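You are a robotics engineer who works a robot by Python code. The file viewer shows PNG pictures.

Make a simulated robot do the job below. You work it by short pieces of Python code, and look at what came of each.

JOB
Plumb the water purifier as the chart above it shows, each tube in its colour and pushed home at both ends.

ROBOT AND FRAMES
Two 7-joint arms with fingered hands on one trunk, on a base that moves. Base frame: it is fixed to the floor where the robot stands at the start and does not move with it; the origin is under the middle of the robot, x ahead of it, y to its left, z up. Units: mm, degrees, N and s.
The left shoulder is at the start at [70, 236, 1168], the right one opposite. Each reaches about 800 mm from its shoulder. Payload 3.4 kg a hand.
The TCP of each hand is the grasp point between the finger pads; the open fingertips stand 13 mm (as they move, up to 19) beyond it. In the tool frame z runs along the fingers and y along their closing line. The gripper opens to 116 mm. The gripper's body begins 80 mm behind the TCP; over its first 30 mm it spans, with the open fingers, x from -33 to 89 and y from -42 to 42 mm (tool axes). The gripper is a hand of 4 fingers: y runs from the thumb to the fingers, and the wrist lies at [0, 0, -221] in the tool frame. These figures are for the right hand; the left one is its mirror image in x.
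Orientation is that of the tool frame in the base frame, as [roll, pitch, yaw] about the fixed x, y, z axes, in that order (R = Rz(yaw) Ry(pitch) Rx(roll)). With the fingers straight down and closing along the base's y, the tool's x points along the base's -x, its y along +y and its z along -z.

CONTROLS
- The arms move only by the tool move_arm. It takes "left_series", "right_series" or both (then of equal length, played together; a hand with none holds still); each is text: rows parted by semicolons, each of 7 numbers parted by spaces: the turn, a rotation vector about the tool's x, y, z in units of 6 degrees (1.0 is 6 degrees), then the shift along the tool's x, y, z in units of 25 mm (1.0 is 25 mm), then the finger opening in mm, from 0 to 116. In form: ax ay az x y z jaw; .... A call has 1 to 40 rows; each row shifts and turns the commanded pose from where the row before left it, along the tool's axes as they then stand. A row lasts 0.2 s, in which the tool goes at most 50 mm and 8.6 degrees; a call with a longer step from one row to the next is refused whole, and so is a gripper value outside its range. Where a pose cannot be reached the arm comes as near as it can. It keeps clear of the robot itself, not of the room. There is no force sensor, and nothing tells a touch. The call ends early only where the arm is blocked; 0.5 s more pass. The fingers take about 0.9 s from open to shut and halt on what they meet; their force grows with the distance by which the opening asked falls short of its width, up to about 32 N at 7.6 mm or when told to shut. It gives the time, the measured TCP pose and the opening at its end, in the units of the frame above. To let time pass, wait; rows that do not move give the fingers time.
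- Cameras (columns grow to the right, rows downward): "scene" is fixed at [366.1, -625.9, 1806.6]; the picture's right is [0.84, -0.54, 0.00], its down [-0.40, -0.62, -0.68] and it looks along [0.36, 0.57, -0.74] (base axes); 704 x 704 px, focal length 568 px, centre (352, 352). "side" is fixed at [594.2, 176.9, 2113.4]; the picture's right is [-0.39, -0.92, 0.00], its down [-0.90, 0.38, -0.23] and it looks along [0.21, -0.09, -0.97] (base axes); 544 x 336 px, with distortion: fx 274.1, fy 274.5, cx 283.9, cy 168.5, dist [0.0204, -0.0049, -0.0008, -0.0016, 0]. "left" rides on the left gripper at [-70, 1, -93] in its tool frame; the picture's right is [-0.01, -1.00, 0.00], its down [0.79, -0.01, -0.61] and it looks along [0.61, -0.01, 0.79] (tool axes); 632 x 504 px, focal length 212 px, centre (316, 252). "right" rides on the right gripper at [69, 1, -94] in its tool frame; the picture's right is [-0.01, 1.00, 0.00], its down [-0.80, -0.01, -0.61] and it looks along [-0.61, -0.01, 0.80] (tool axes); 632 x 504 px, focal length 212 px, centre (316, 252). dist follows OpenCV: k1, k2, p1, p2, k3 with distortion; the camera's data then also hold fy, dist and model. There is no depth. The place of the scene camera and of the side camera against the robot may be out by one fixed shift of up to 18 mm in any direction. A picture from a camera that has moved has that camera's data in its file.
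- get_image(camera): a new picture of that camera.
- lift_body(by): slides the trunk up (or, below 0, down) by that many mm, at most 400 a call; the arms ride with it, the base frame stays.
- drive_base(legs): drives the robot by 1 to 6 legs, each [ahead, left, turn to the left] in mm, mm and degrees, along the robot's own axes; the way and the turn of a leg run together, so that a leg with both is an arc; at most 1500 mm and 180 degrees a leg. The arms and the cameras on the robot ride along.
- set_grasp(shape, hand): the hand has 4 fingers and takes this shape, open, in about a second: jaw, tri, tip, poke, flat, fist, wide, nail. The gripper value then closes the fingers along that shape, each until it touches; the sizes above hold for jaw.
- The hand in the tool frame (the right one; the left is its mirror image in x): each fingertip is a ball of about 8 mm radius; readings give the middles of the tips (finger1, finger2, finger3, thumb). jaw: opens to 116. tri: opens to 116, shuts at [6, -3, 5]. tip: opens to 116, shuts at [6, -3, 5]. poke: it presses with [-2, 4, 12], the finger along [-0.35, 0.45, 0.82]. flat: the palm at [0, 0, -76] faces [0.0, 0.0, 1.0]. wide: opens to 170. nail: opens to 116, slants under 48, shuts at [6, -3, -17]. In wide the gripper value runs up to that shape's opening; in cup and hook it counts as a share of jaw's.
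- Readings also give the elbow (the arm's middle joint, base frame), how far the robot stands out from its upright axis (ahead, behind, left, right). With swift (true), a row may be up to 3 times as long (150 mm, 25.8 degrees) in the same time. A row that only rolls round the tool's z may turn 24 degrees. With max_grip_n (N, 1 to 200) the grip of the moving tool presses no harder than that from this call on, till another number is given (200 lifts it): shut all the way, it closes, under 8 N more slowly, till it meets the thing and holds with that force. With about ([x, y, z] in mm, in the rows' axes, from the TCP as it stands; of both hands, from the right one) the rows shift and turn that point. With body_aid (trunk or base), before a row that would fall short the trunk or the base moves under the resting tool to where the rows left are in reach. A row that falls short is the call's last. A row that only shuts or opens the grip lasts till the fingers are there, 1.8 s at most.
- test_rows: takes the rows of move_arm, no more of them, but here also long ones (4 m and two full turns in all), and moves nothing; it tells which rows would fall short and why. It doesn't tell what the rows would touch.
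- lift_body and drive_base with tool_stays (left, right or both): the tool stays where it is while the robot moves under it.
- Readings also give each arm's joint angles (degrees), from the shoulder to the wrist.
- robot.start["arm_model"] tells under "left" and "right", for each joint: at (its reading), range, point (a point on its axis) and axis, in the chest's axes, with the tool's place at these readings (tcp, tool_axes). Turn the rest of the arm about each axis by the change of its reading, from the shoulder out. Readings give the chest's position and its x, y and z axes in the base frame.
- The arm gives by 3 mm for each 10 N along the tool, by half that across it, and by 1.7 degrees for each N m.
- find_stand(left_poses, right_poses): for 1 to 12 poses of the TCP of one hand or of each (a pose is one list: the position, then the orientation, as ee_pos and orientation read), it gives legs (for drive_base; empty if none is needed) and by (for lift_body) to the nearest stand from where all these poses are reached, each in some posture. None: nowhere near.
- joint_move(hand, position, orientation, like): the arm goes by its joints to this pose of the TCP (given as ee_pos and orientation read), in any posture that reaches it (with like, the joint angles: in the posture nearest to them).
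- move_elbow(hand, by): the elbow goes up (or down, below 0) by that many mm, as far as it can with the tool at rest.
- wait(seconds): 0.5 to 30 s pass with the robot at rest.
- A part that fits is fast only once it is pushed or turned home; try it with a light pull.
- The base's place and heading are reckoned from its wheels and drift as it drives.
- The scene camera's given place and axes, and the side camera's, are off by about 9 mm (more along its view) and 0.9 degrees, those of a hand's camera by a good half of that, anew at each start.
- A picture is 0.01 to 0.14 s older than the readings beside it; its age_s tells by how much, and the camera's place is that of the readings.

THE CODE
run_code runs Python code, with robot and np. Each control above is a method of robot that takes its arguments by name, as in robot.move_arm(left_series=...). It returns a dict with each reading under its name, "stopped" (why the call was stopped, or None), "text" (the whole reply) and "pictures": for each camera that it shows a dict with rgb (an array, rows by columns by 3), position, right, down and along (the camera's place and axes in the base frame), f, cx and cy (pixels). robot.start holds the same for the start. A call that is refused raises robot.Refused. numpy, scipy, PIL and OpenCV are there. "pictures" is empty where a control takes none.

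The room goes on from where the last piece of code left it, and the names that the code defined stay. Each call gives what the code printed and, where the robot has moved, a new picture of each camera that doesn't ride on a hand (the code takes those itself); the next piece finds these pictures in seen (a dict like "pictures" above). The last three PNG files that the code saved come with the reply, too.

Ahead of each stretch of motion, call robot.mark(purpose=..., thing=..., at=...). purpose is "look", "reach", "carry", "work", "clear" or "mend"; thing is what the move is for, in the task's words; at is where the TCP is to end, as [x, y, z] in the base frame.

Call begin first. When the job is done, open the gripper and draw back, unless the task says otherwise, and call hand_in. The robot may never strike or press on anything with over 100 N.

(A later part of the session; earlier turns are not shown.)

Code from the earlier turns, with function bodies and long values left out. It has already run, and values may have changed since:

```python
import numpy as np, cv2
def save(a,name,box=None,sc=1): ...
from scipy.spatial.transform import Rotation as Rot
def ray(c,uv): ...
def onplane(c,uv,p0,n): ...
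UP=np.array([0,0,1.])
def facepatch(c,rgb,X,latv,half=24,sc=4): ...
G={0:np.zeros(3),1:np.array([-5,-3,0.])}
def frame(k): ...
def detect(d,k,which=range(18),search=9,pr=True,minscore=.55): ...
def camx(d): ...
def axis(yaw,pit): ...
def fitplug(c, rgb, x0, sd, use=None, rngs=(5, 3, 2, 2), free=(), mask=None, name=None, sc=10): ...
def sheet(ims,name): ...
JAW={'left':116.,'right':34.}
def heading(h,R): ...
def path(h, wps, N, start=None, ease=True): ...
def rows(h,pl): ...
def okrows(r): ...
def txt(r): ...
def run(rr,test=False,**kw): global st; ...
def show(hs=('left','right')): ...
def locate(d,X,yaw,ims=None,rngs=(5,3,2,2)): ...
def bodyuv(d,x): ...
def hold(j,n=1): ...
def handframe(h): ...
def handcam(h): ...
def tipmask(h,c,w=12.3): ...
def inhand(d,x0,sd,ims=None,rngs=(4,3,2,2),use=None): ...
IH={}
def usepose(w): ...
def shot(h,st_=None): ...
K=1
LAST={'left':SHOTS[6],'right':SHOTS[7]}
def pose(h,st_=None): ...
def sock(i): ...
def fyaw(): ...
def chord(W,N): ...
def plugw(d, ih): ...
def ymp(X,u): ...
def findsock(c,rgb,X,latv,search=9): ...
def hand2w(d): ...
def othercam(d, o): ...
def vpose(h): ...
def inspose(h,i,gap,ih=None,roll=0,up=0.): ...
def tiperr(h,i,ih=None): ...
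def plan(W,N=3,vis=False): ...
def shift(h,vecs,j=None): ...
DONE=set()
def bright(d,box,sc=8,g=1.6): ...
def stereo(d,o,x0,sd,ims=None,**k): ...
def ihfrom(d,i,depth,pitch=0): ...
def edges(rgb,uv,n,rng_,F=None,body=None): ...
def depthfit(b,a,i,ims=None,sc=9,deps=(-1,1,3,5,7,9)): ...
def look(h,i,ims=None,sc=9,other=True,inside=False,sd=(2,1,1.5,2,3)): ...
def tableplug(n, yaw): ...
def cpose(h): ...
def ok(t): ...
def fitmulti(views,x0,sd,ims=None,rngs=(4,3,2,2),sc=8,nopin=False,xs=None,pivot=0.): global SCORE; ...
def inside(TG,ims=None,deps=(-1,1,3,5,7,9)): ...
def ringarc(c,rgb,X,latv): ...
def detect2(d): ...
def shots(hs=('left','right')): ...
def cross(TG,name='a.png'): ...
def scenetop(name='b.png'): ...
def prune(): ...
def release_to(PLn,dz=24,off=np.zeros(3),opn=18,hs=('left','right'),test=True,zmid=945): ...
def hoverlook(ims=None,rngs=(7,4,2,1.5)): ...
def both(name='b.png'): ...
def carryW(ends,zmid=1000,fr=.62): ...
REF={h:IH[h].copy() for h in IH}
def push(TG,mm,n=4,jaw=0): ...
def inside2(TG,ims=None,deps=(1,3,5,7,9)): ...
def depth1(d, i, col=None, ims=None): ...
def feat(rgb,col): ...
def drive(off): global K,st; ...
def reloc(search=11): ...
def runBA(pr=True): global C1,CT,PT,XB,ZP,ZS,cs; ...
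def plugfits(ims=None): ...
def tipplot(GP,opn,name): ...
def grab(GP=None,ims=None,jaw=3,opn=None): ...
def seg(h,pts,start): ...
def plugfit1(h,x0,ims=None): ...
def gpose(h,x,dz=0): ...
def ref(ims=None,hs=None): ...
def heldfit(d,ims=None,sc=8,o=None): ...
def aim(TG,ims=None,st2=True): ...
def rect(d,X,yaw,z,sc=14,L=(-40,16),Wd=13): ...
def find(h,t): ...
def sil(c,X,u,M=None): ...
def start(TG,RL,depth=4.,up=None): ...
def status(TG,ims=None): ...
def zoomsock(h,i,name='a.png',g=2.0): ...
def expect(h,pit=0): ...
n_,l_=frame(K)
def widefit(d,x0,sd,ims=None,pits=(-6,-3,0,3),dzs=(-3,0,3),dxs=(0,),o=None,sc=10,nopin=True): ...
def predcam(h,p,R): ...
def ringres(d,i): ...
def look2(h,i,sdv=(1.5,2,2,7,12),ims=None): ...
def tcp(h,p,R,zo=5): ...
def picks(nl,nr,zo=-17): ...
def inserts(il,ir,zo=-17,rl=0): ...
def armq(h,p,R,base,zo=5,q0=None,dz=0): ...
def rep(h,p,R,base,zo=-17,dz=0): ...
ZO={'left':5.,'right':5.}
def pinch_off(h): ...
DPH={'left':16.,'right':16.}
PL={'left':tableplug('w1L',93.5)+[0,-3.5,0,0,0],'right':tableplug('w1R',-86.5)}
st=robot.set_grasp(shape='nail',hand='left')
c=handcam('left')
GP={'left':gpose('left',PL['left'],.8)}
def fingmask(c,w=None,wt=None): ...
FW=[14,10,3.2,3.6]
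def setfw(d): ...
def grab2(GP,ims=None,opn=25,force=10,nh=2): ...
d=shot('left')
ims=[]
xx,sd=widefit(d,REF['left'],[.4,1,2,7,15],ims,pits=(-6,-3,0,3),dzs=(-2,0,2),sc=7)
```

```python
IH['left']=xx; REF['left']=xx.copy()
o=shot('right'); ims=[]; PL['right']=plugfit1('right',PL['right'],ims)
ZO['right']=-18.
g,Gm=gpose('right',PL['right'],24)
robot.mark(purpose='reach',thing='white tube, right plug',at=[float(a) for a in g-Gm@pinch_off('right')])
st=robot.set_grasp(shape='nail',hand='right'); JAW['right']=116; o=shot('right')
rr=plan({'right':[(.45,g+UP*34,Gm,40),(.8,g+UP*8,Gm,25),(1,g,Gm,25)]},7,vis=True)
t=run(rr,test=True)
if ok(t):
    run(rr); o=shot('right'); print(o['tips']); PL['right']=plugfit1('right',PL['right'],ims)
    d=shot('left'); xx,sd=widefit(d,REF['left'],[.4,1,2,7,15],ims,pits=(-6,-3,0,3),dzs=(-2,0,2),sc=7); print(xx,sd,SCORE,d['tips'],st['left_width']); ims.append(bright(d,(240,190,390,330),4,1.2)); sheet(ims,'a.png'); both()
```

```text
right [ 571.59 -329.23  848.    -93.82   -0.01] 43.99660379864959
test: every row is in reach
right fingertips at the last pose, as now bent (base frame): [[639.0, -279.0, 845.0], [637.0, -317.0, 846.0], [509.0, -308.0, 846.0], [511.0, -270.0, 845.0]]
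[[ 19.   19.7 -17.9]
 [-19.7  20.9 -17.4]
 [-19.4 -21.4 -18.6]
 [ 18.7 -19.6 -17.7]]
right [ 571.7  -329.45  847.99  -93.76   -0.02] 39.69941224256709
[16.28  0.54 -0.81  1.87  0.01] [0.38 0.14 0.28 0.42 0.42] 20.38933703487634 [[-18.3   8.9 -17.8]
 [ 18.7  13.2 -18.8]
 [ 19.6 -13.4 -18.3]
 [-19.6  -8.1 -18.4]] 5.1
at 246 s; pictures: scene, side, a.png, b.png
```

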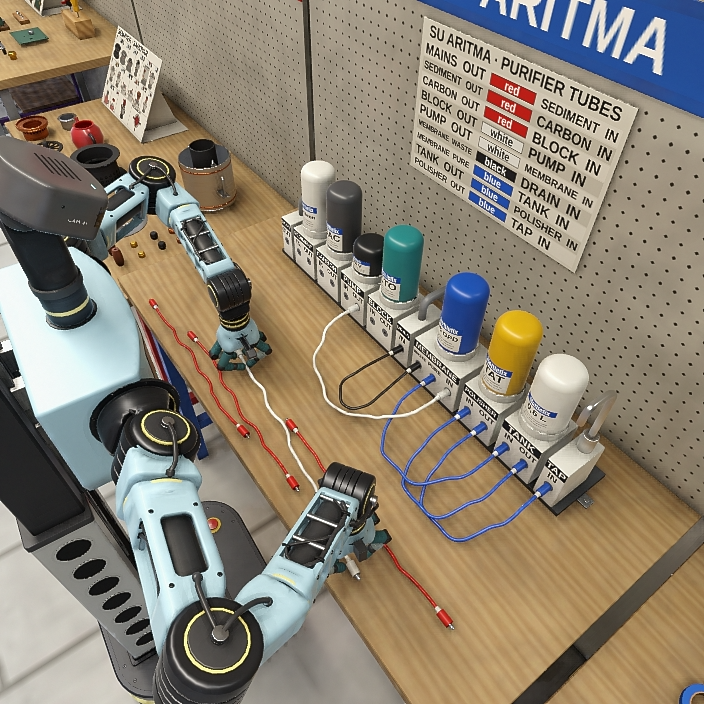

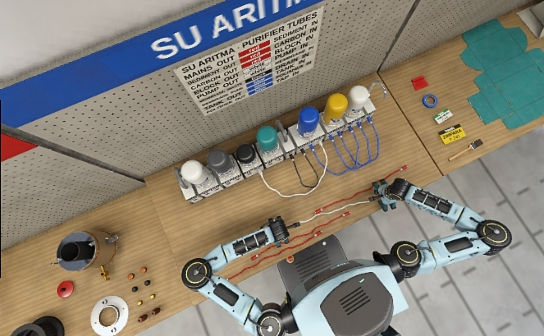

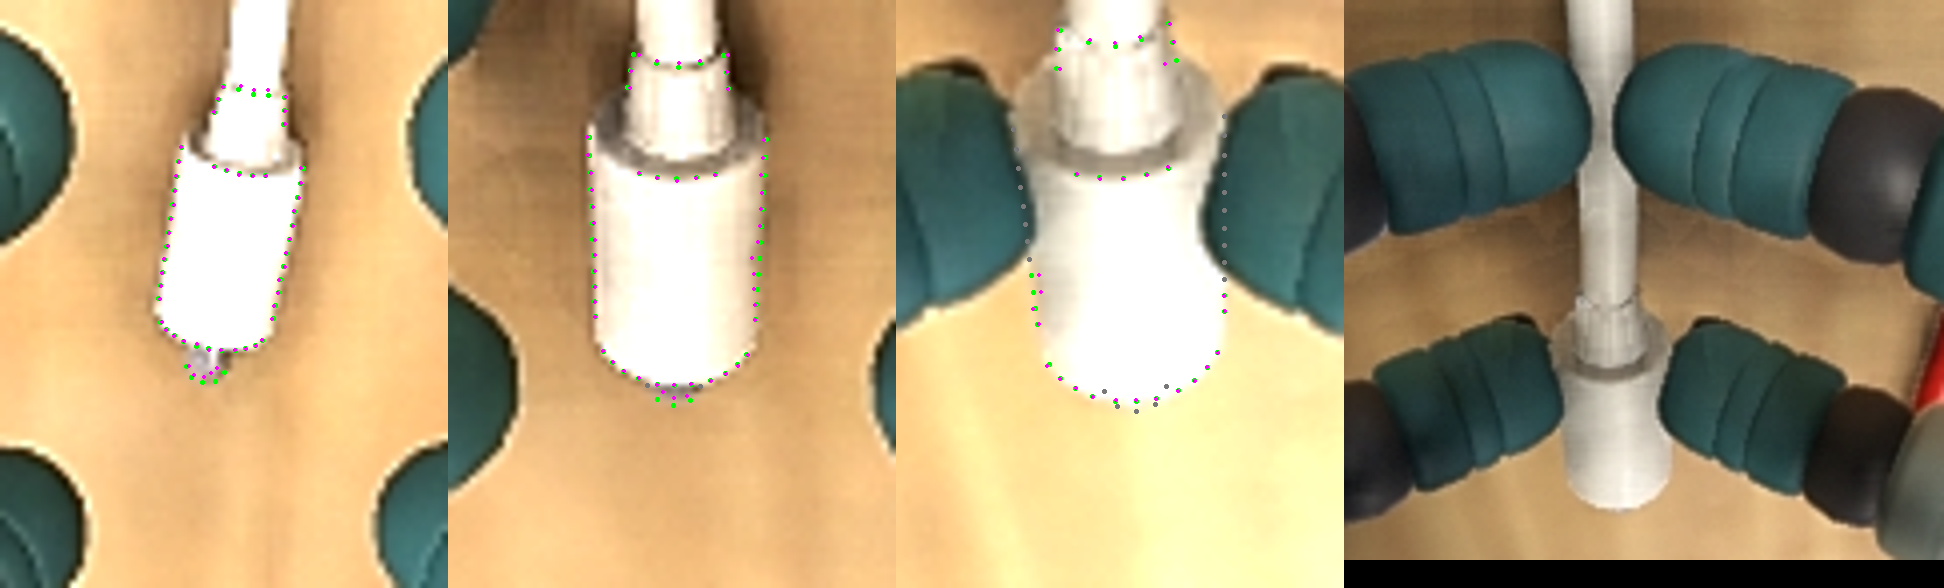

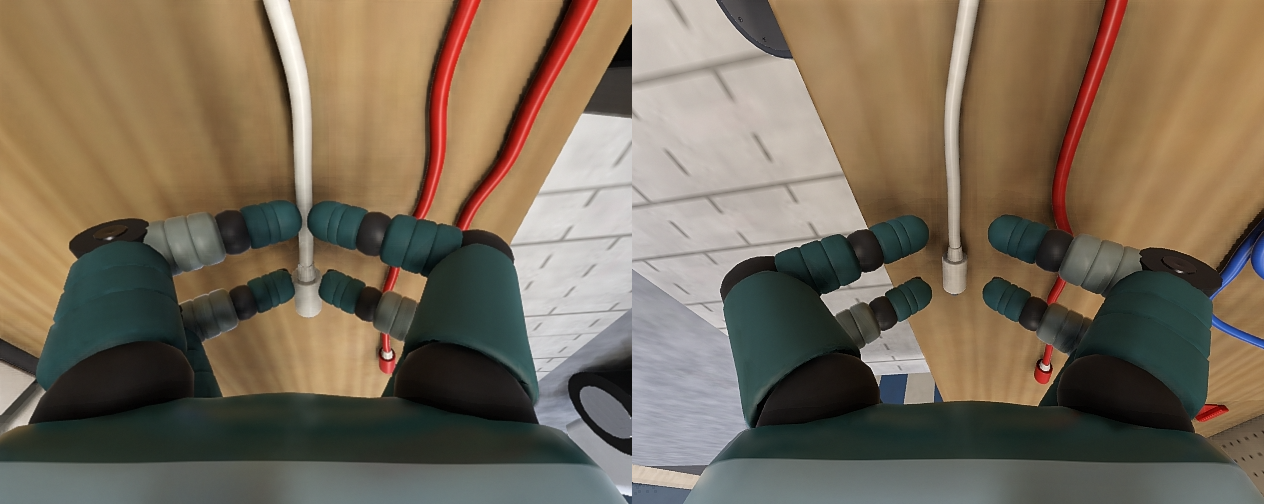

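```python
GP={'right':gpose('right',PL['right'],.8)}
robot.mark(purpose='reach',thing='white tube, right plug',at=[float(a) for a in GP['right'][0]-GP['right'][1]@pinch_off('right')])
ims=[]; grab2(GP,ims,force=8,nh=3); sheet(ims,'a.png'); show(); sc_=scenetop('b.png')
```

```text
right ih [15.88 -1.09 -1.3  -2.99 -0.45] score 26 pinch [ 571.92 -311.64  849.1 ] tips [ 10.7  15.2 -14.9  -8.1] [-17.6 -17.6 -18.  -18.6]
left pinch [608.94 211.56 866.5 ] head/tilt [86.1  0.6] roll -0.20 w 5.1 q [  90   43 -109  131   77  -76   85]
right pinch [ 571.92 -311.64  849.1 ] head/tilt [-93.94   0.1 ] roll 0.25 w 5.8 q [ 59 104 -88 136  74 -66  40]
at 248 s; pictures: scene, side, a.png, b.png
```

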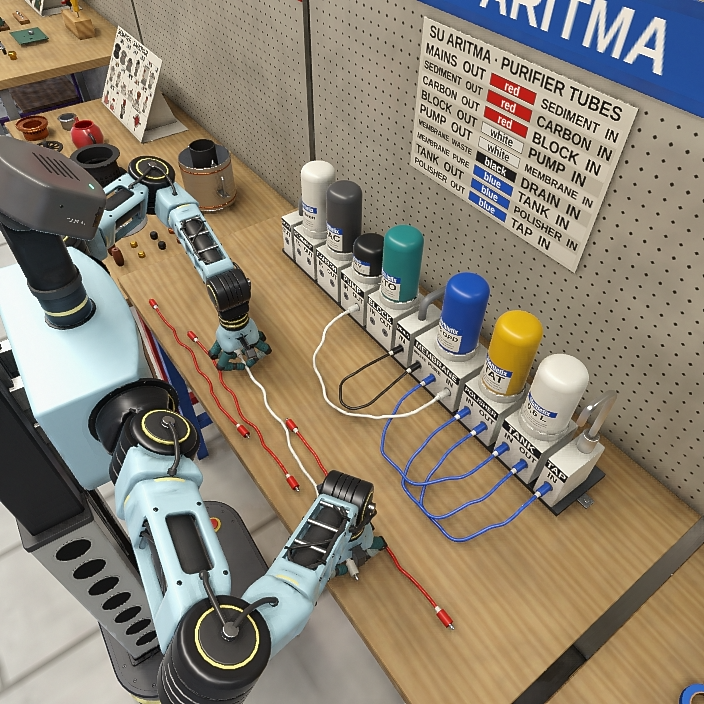

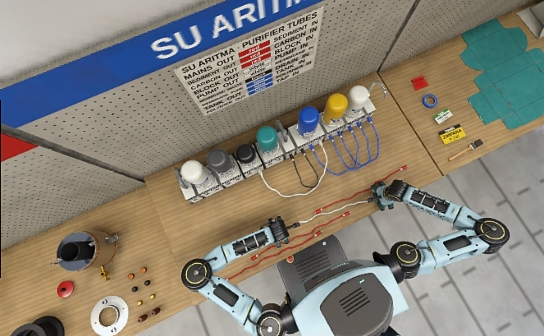

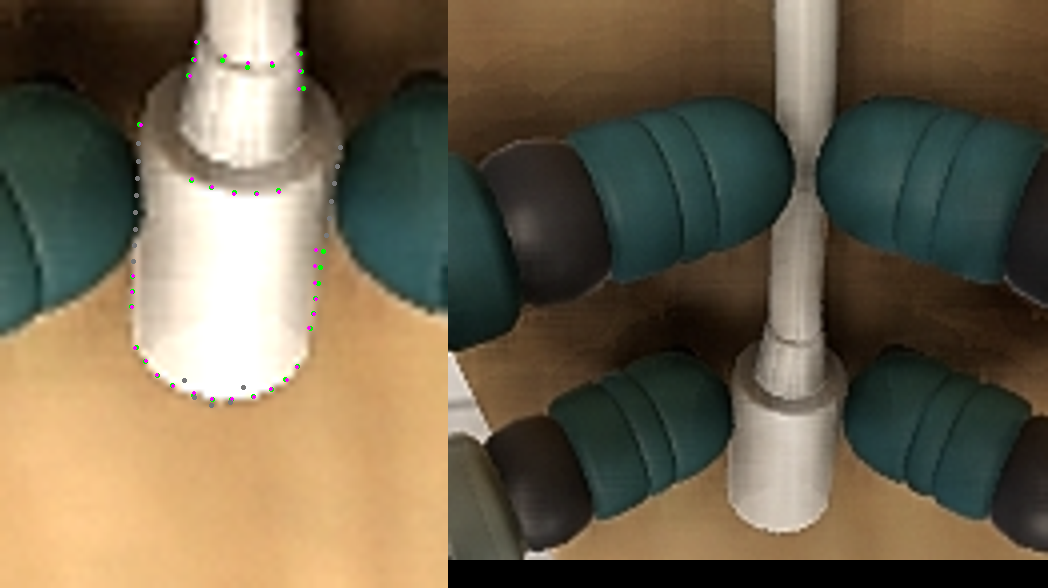

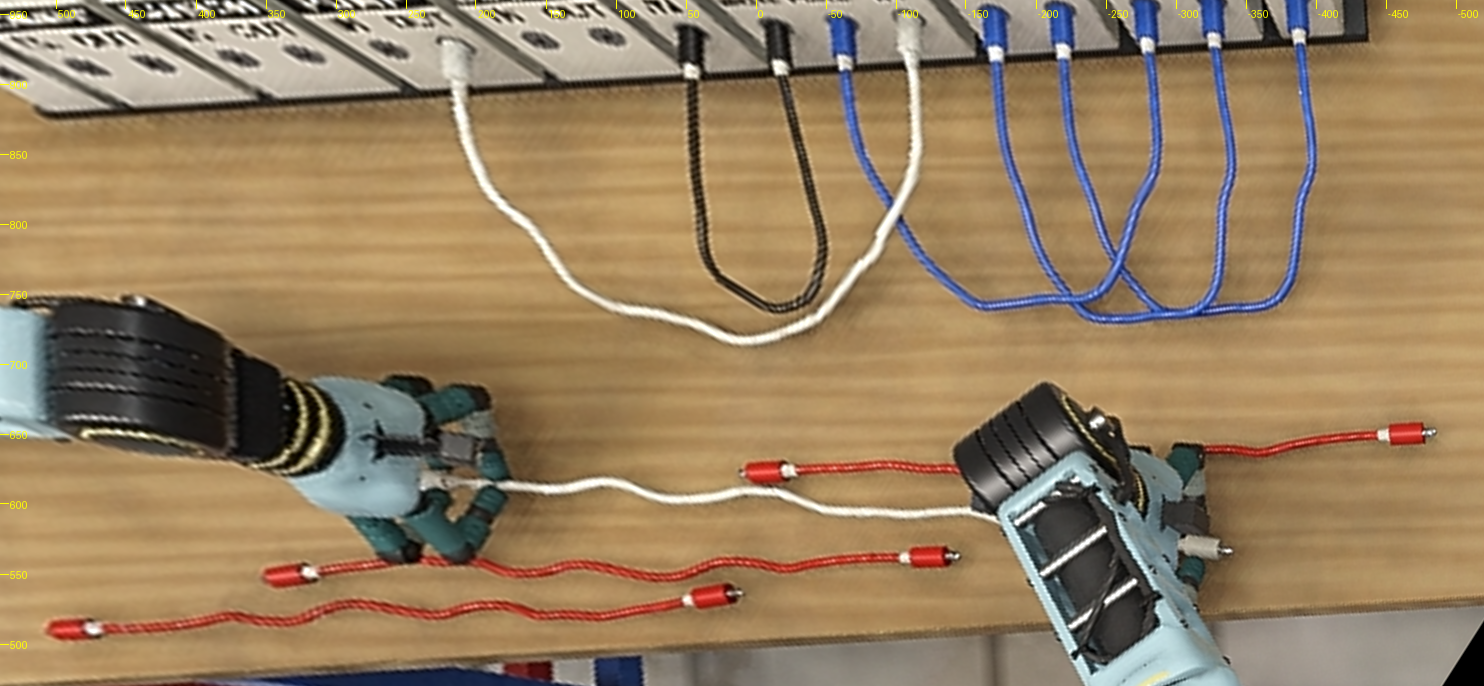

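```python
TG={'left':5,'right':8}; RL={'left':-13,'right':3}; UPS={'left':3.5,'right':3.5}
REF['right']=np.array([15.9,-.7,-.8,-1.9,0.]); IH['right']=REF['right'].copy()
shot('left'); n_,l_=frame(K)
ends={h:inspose(h,i,12,ih=REF[h],roll=RL[h],up=UPS[h]) for h,i in TG.items()}
def carry2(ends,zmid=1000,lift=70,inw0=7,fr=.62):
    W={}; P0={h:cpose(h) for h in ends}; cen=(P0['left'][0]+P0['right'][0])/2
    for h,(e,E) in ends.items():
        p,R=P0[h]; inw=(cen-p)*[1,1,0]; inw/=np.linalg.norm(inw); rv=Rot.from_matrix(E@R.T).as_rotvec()
        p1=p+inw*inw0+(e-p)*[1,1,0]*.03; p1[2]=ZP+lift; m=p+(e-p)*.64; m[2]=zmid
        W[h]=[(.2,p1,Rot.from_rotvec(rv*.06).as_matrix()@R,0),(fr,m,Rot.from_rotvec(rv*.62).as_matrix()@R,0),(1,e,E,0)]
    return W
W=carry2(ends,zmid=990)
rr=plan(W,12,vis=True); N=len(rr['left']); print(N,chord(W,N)); print({h:[(np.round(w[1]),np.round(heading(h,w[2]))) for w in W[h]] for h in W}); print(np.round(rr['right'][:6,3:6]*25,1))
t=run(rr,test=True)
```

```text
26 [450. 449. 447. 444. 440. 435. 429. 423. 412. 394. 371. 345. 317. 291. 267. 247. 231. 217. 204. 193. 183. 174. 166. 160. 155. 151. 148.]
{'left': [(array([616., 206., 918.]), array([81.,  0.])), (array([765., 214., 990.]), array([34.,  1.])), (array([853., 215., 900.]), array([3., 4.]))], 'right': [(array([ 581., -293.,  918.]), array([-88.,   0.])), (array([758., -68., 990.]), array([-32.,   2.])), (array([863.,  69., 899.]), array([6., 4.]))]}
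[[  0.2   0.1  -6.5]
 [  0.7   0.3  -8.6]
 [  1.6   0.5 -10.3]
 [  2.7   0.9 -11.5]
 [  3.9   1.4 -12.1]
 [  5.    2.  -11.8]]
test: every row is in reach
left fingertips at the last pose, as now bent (base frame): [[815.0, 205.0, 900.0], [853.0, 203.0, 905.0], [852.0, 229.0, 899.0], [815.0, 222.0, 896.0]]
right fingertips at the last pose, as now bent (base frame): [[824.0, 76.0, 891.0], [861.0, 85.0, 895.0], [864.0, 55.0, 893.0], [825.0, 58.0, 891.0]]
at 248 s; pictures: scene, side
```

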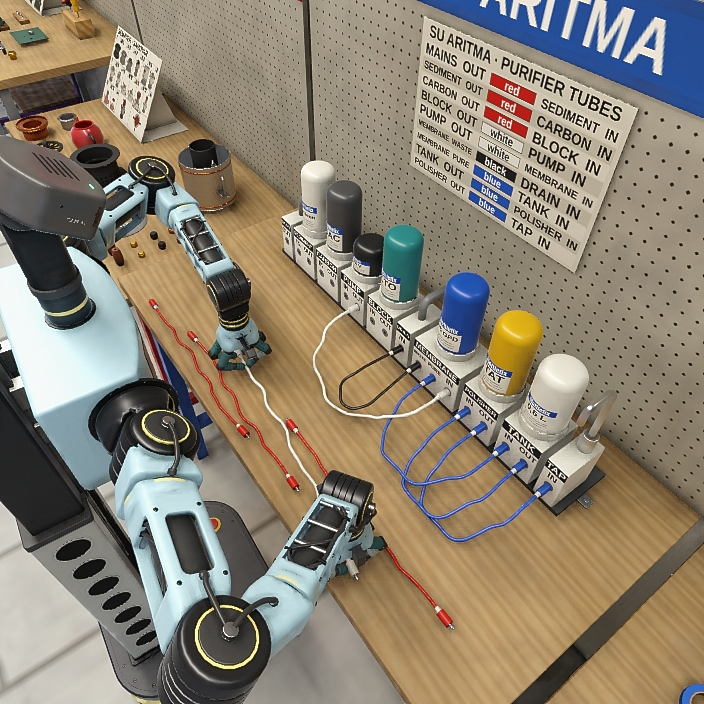

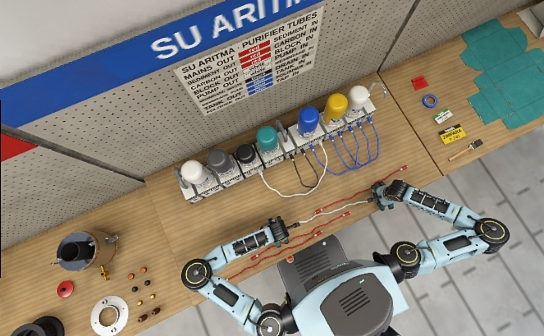

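```python
robot.mark(purpose='carry',thing='white tube to PUMP IN and BLOCK OUT',at=[float(a) for a in ends['right'][0]-ends['right'][1]@pinch_off('right')])
run(rr); prune(); print(reloc(9)); runBA(False); shots(); COL='plain'; ims=[]
def aim2(TG,ims,sd=(.4,1,1.5,7,15)):
    for h,i in TG.items():
        d=LAST[h]; xx,s_=widefit(d,REF[h],sd,ims,pits=(-8,-4,0,4),dzs=(-2,0,2),sc=7); IH[h]=xx
        print(h,'ih',xx,s_,'%.0f'%SCORE,'tip',tiperr(h,i),list(d['obs']),d['tips'][:,1],d['tips'][:,2])
aim2(TG,ims); ims+=[bright(LAST[h],(250,200,380,370),3,1.3) for h in TG]; sheet(ims,'a.png'); both(); show(); print(G[K])
```

```text
left 2 [626.31 390.54] d [1.04 0.3 ] r 10.00 n 26 rms 0.04 sc 0.78
left 5 [308.6  323.73] d [0.98 0.59] r 9.89 n 42 rms 0.06 sc 0.91
right 8 [318.12 340.52] d [0.91 0.58] r 10.03 n 48 rms 0.05 sc 0.95
3
left ih [16.19  0.98 -3.01  3.01 -1.32] [0.38 0.17 0.29 0.47 0.44] 17 tip [-11.11   1.23  -1.07   1.59   1.83] ['s2', 's5', 's7'] [ 10.8  12.9 -12.8  -7.7] [-16.9 -18.  -17.7 -16.8]
right ih [15.81 -0.76 -3.71 -2.56 -3.96] [0.39 0.15 0.28 0.46 0.41] 19 tip [-11.6    2.47  -9.1   -0.44  -1.1 ] ['s7', 's8', 's10', 's11'] [  9.6  11.9 -13.   -8.1] [-18.  -17.9 -18.4 -18.6]
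left pinch [853.6  217.19 901.25] head/tilt [3.05 4.32] roll 13.24 w 3.9 q [ 85  38 -95  86  92 -69 -41]
right pinch [863.55  72.28 894.53] head/tilt [5.91 3.5 ] roll 2.60 w 4.5 q [ 77  10 -82  65  75 -85 -41]
[0.55 7.38 0.55]
at 254 s; pictures: scene, side, a.png, b.png
```

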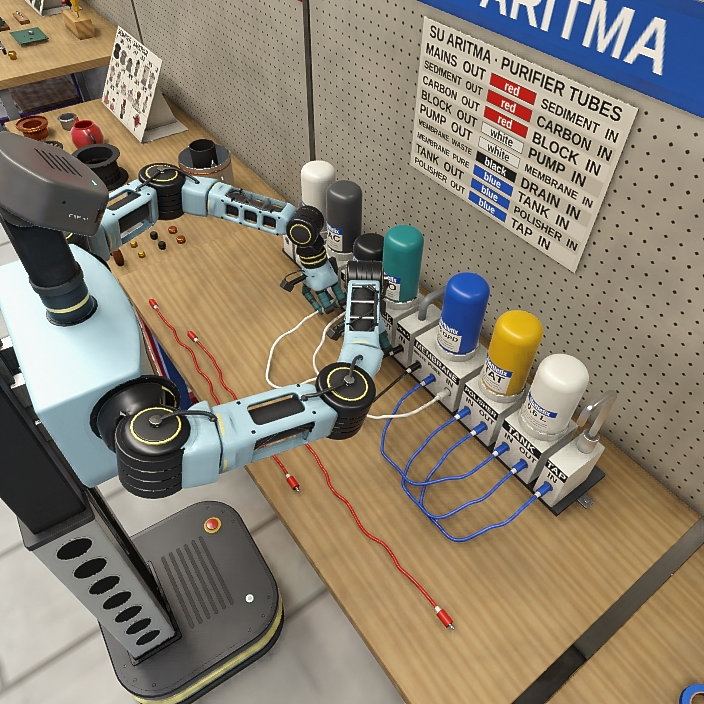

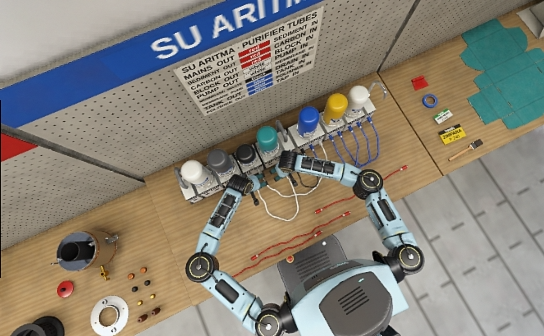

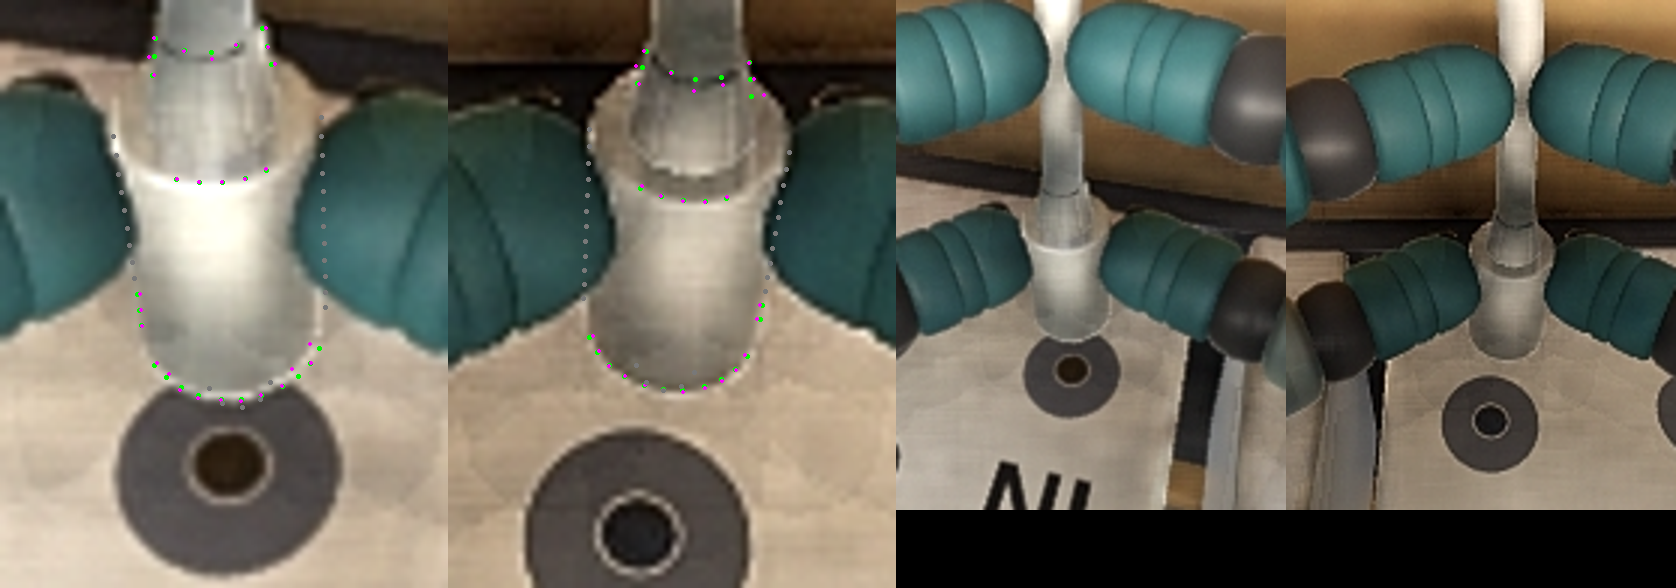

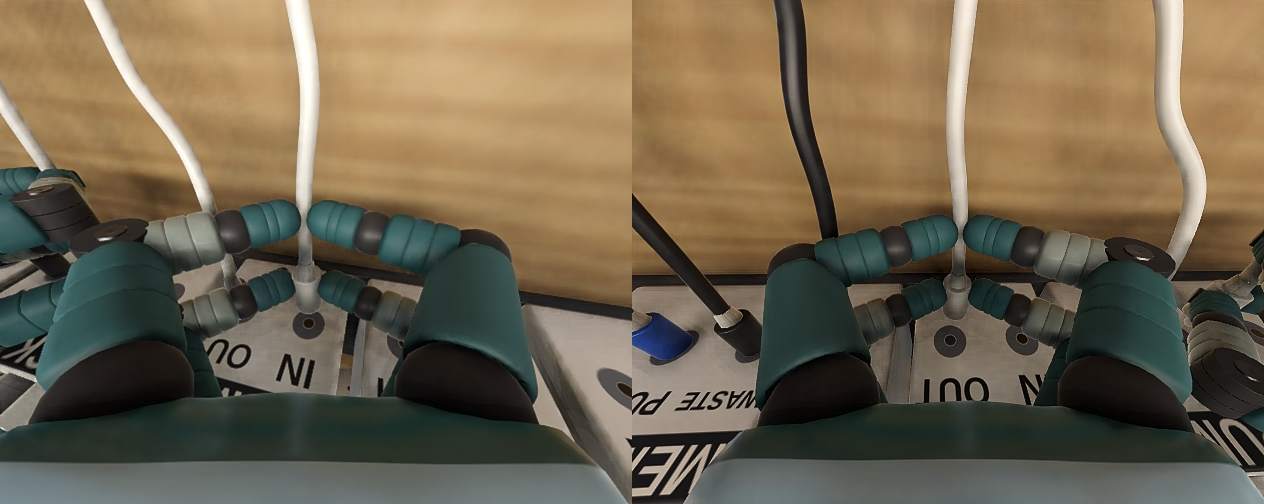

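```python
def approach(TG,gap,n=4):
    W={h:[(1,*inspose(h,i,gap,roll=RL[h],up=UPS[h]),0)] for h,i in TG.items()}
    rr=plan(W,n,vis=True); run(rr)
UPS={'left':3,'right':1.5}
e,E=inspose('right',8,3,roll=3,up=1.5)
robot.mark(purpose='work',thing='white tube, plugs into PUMP IN and BLOCK OUT',at=[float(a) for a in e-E@pinch_off('right')])
approach(TG,3); shots(); ims=[]; aim2(TG,ims); ims+=[bright(LAST[h],(250,200,380,370),3,1.3) for h in TG]; sheet(ims,'a.png'); both(); show()
```

```text
left ih [16.15  0.6  -2.74  2.15 -0.97] [0.38 0.12 0.28 0.39 0.42] 22 tip [-3.51 -0.74  0.21  0.23  3.28] ['s5', 's7', 's9'] [ 10.8  12.9 -12.8  -7.7] [-16.9 -18.  -17.7 -16.8]
right ih [15.86 -0.68 -2.85 -2.52 -2.24] [0.39 0.13 0.27 0.46 0.41] 20 tip [-3.98 -1.12  1.28 -0.39  3.25] ['s8', 's11'] [  9.6  11.9 -13.   -8.1] [-18.  -17.9 -18.4 -18.6]
left pinch [861.19 215.4  901.6 ] head/tilt [2.35 5.2 ] roll 12.77 w 3.9 q [ 85  37 -95  84  92 -68 -43]
right pinch [871.56  69.05 902.96] head/tilt [5.95 6.17] roll 2.83 w 4.5 q [ 77  12 -82  67  73 -84 -40]
at 256 s; pictures: scene, side, a.png, b.png
```

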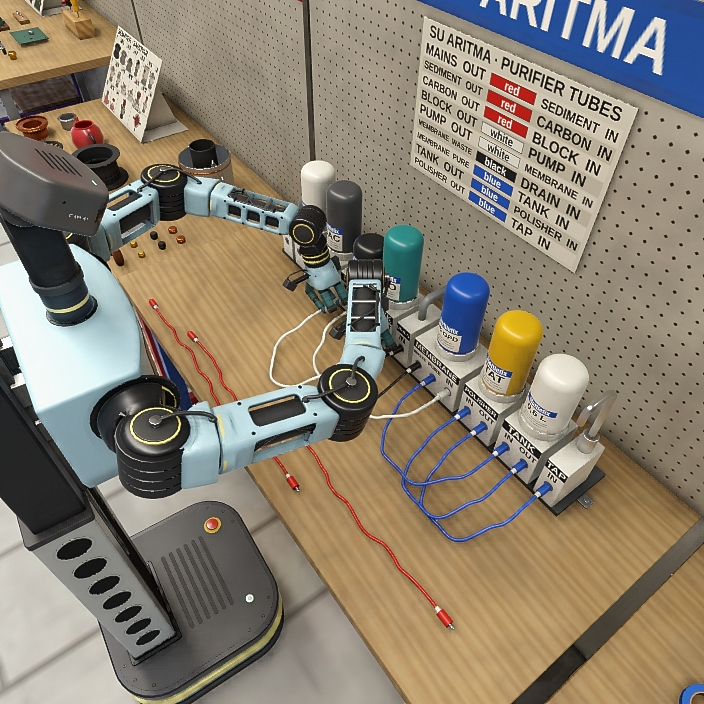

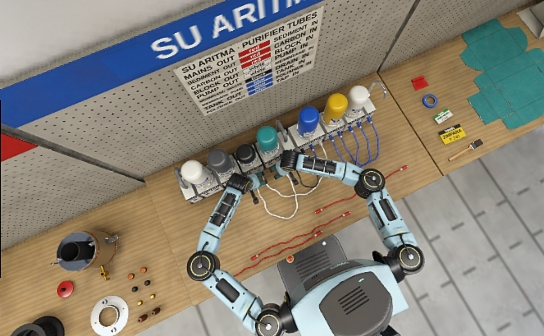

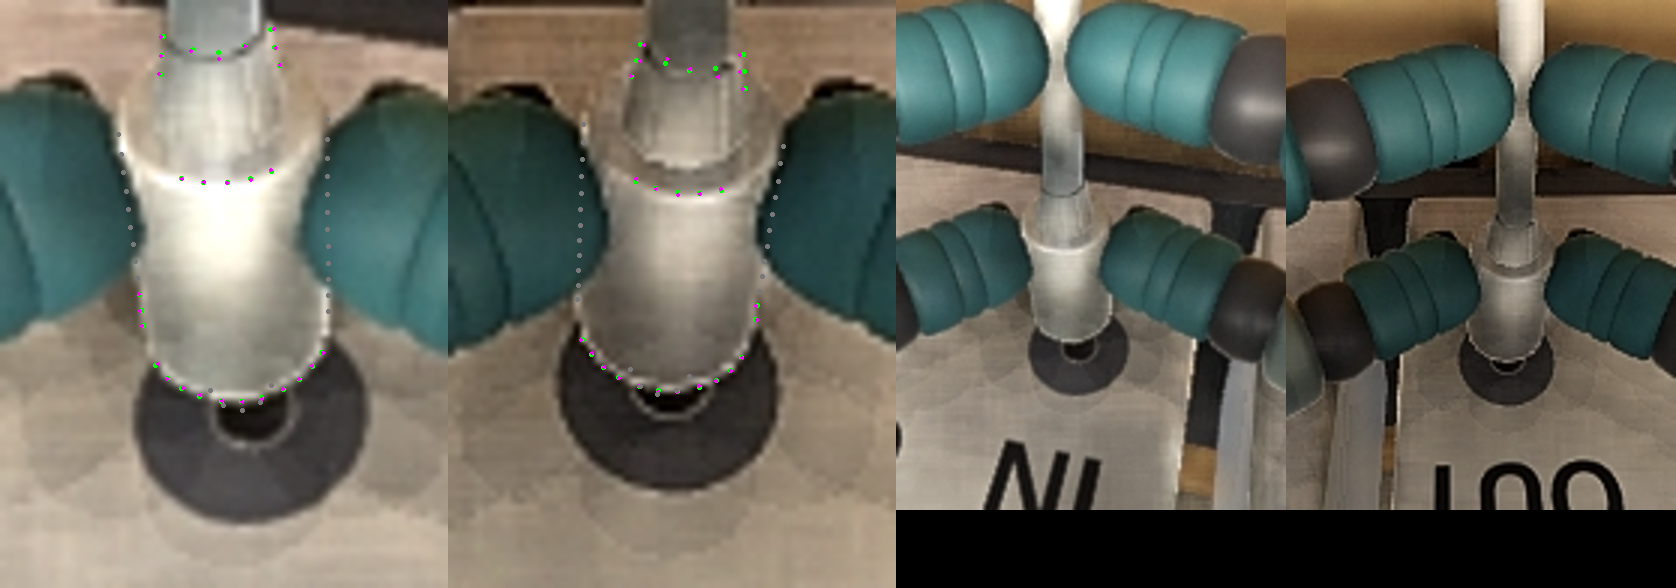

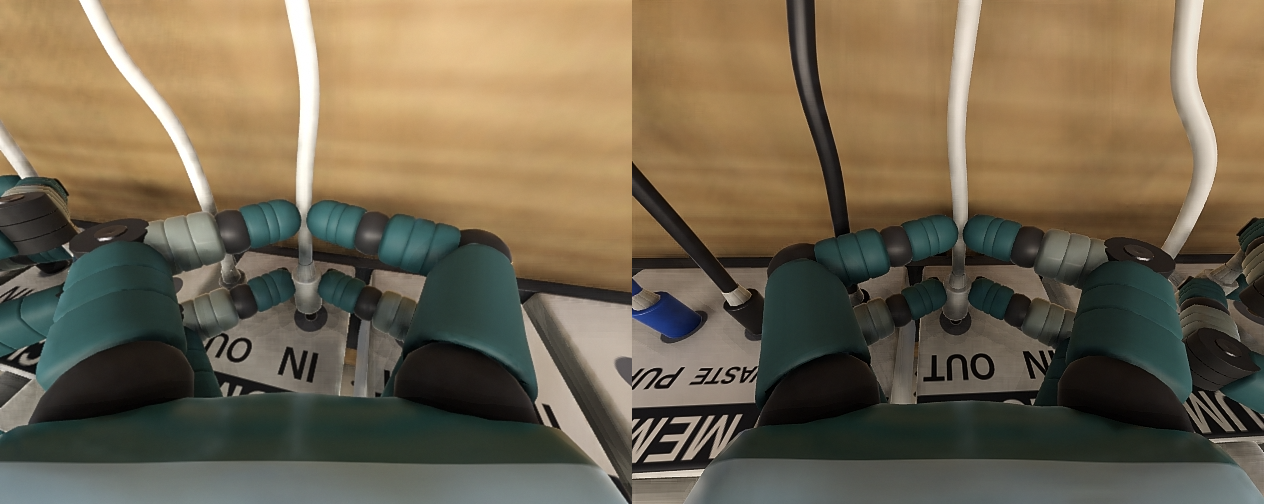

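```python
def feed(TG,depth=5.,adj=None):
    rr={}
    for h,i in TG.items():
        e=tiperr(h,i); c=-l_*e[1]-UP*e[2]+(adj or {}).get(h,0); rest=depth-e[0]-.6
        rr[h]=shift(h,[c+n_*.6,n_*rest*.25,n_*rest*.37,n_*rest*.38,n_*0],0)
    run(rr)
def check(TG,ims=None,sd=(1.,1,1.5,7,15)):
    shots(); ims=[]
    for h,i in TG.items():
        d=LAST[h]; d['loaded']=True
        xx,s_=widefit(d,IH[h],sd,ims,pits=(-3,0,3),dzs=(-2,0),sc=7); IH[h]=xx
        print(h,'ih',xx,'%.0f'%SCORE,'tip',tiperr(h,i),'d1 %.1f'%depth1(d,i,col=TUBE),'p2f %.1f'%((sock(i)-hand2w(d)[0])@n_),d['tips'][:,1],st['chest axes'][0][2])
    ims+=[bright(LAST[h],(265,220,365,360),4,1.6) for h in TG]; sheet(ims,'a.png')
TUBE='white'
robot.mark(purpose='work',thing='white tube, plugs into PUMP IN and BLOCK OUT',at=[float(a) for a in np.array(st['right_ee_pos'])+n_*7])
feed(TG,5.5,{'right':UP*.25}); DONE.update(TG.values()); check(TG)
```

```text
left ih [16.1   0.88 -2.68  3.49  0.54] 22 tip [2.7  0.07 0.3  1.86 4.55] d1 1.3 p2f 22.5 [ 10.8  12.9 -12.8  -7.7] -0.0009
right ih [15.49 -0.82 -3.45 -2.86 -1.98] 22 tip [ 1.78  0.59  0.77 -0.67  3.61] d1 1.2 p2f 23.0 [  9.6  11.9 -13.   -8.1] -0.0009
at 258 s; pictures: scene, side, a.png
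```

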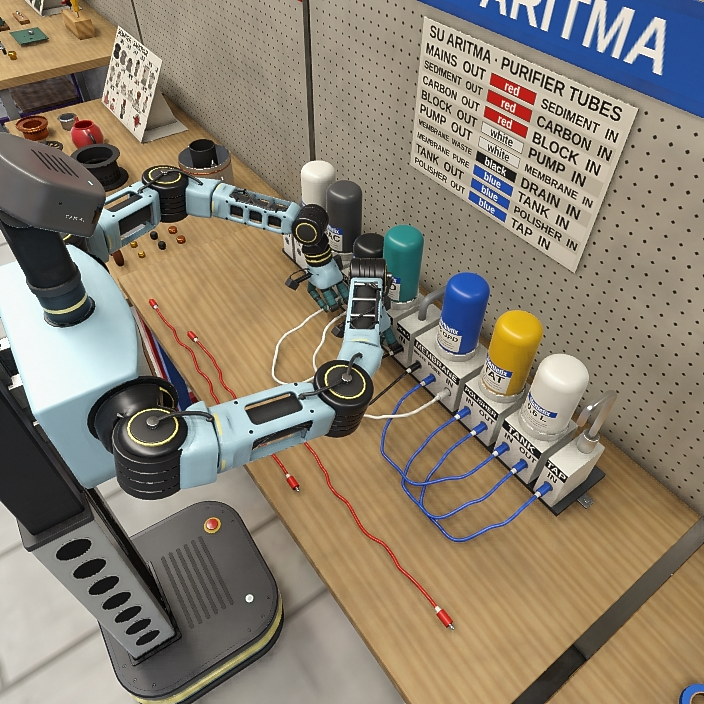

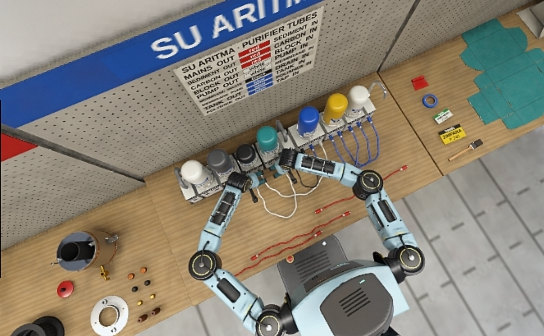

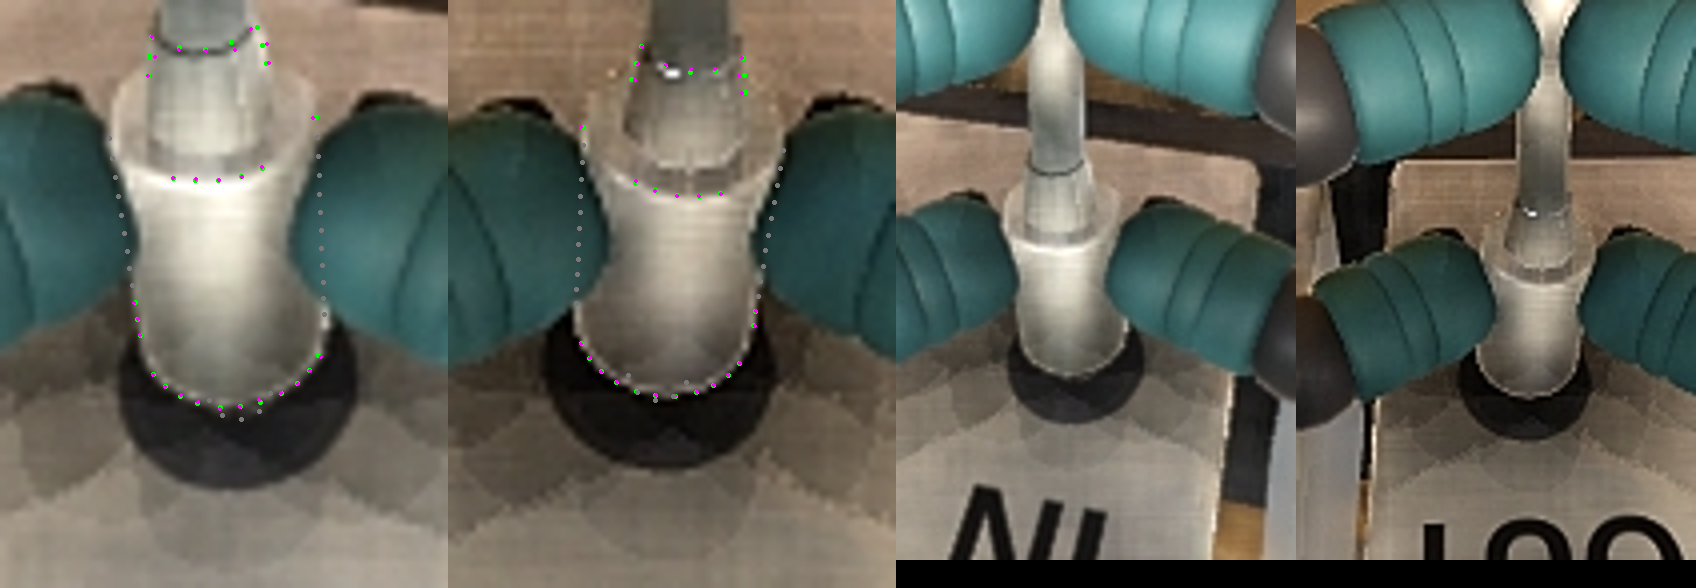

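```python
robot.mark(purpose='work',thing='white tube, plugs into PUMP IN and BLOCK OUT',at=[float(a) for a in np.array(st['right_ee_pos'])+n_*7])
run({'left':shift('left',[n_*1.5+UP*1.+l_*.5,n_*2.4+UP*.7,n_*2.4,n_*2.4,n_*2.3,n_*0],0),'right':shift('right',[n_*1.5+UP*.6-l_*.4,n_*2.5+UP*.4,n_*2.5,n_*2.5,n_*2.5,n_*0],0)},max_grip_n=14)
check(TG); both()
```

```text
left ih [14.98  1.21 -5.32  4.09 -2.58] 21 tip [10.15 -0.52 -0.26  1.78  1.5 ] d1 8.7 p2f 14.2 [ 10.8  11.7 -12.1  -7.7] 0.001
right ih [15.   -0.57 -4.16 -1.6  -1.97] 9 tip [13.12  0.53  1.69  0.53  4.02] d1 3.8 p2f 11.2 [  8.5  12.8 -12.   -7.1] 0.001
at 259 s; pictures: scene, side, a.png, b.png
```

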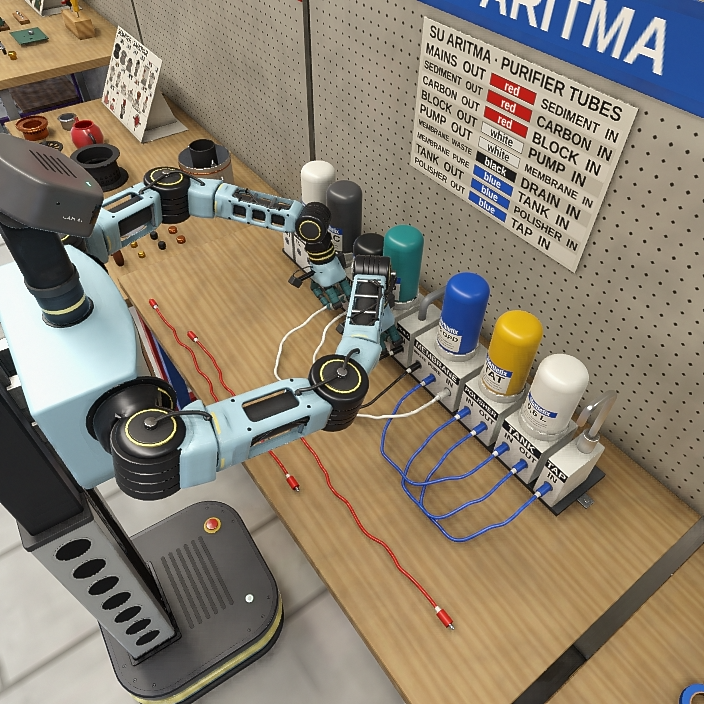

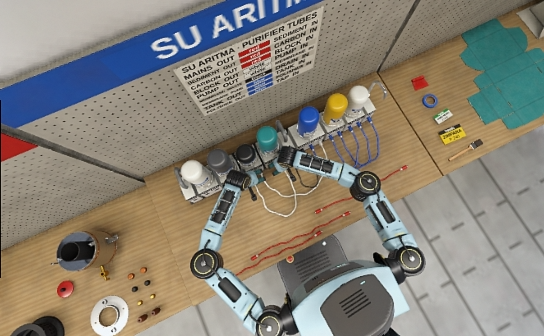

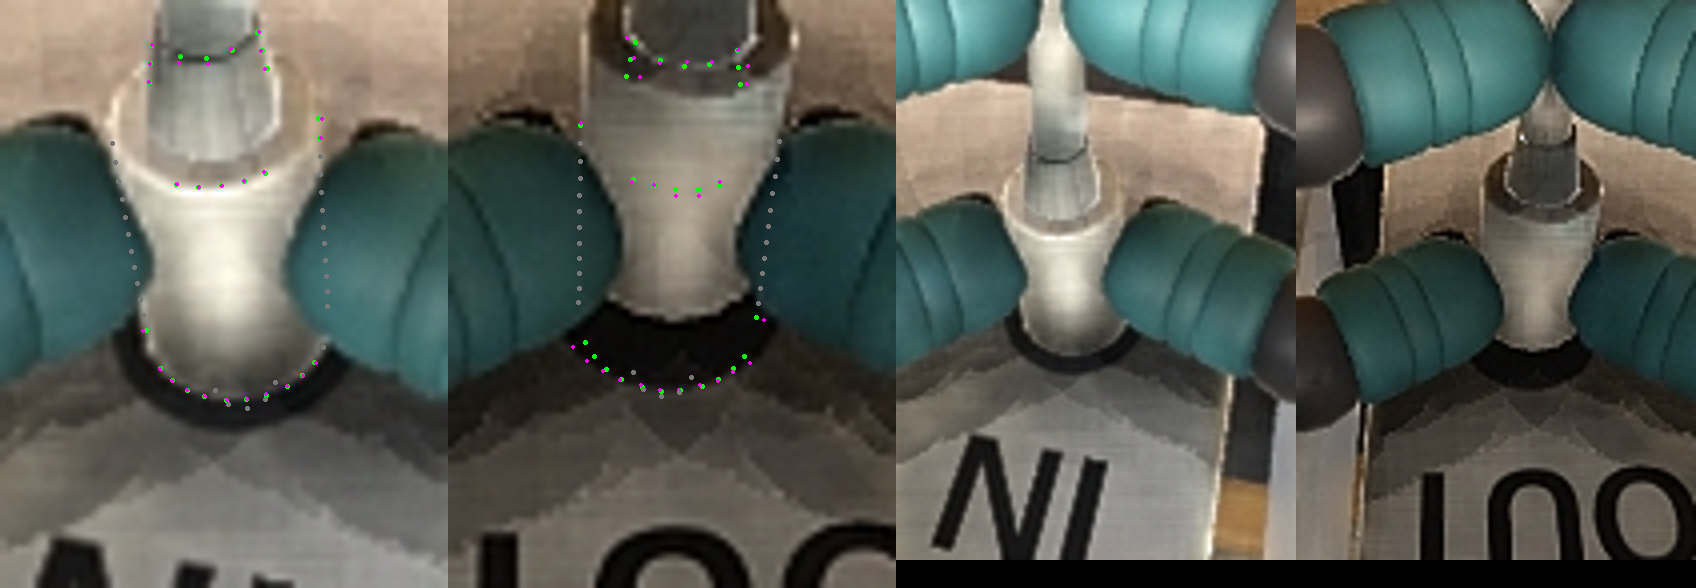

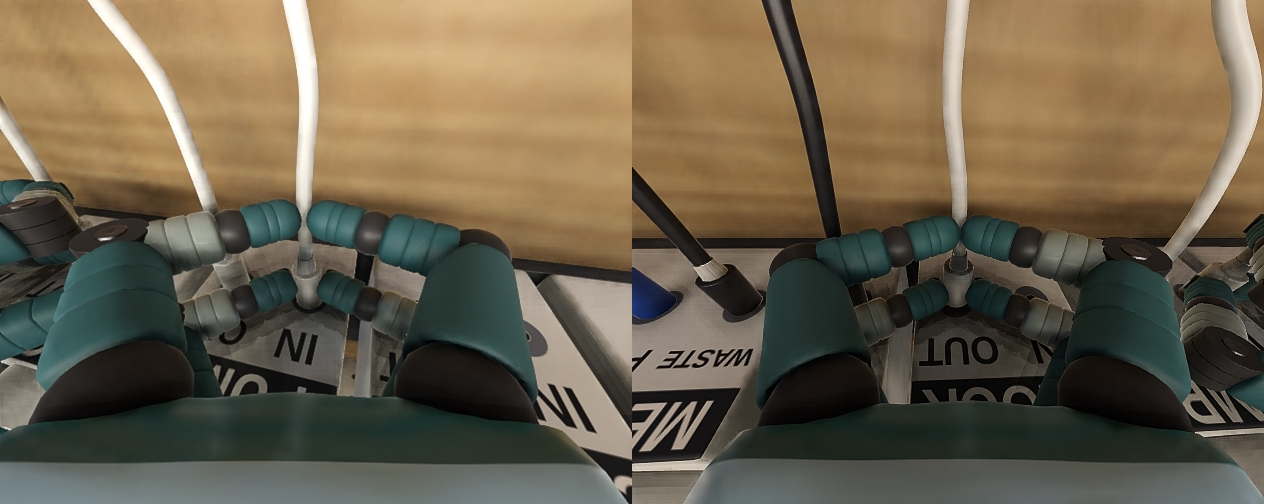

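```python
d=LAST['right']; p,Rw=hand2w(d); v=p-sock(8); print(v@n_,v@l_,v[2])
back=34.5-11.2+2.5
robot.mark(purpose='mend',thing='white tube, plug in BLOCK OUT',at=[float(a) for a in np.array(st['right_ee_pos'])-n_*23])
dz=-(v[2]+2.5); dl=-(v@l_)
rR=np.r_[shift('right',[-n_*3],0),hold(20),shift('right',[-n_*(back-3)*f+UP*dz*f+l_*dl*f for f in (.3,.4,.3,0)],20)]
rL=shift('left',[-n_*2.5,n_*0,-n_*2.2,-n_*2.2,-n_*2.1,n_*0],0)
run({'left':rL,'right':rR})
check({'left':5}); ims=[]; DPH['right']=29.5
e=inside2({'right':8},ims); print(depth1(LAST['right'],8,col='white',ims=ims)); ims.append(bright(LAST['right'],(245,200,385,370),4,1.6)); sheet(ims,'b.png')
```

```text
-11.224160402436903 0.23881536240109064 3.6348276556085466
left ih [15.43  1.01 -3.63  2.3  -2.58] 19 tip [ 7.66 -0.17  1.11 -0.02  1.78] d1 8.5 p2f 17.0 [ 10.8  11.7 -12.1  -7.7] -0.0039
right ih [29.37 -0.11  1.91 -2.11 -0.4 ] score 28 tip [ 4.21  0.01  0.6  -0.04  5.31] pinch to face 33.8 tips [ 18.4  18.2 -18.7 -18.9] pitch -0.0039
3.1802183493894054
at 262 s; pictures: scene, side, a.png, b.png
```

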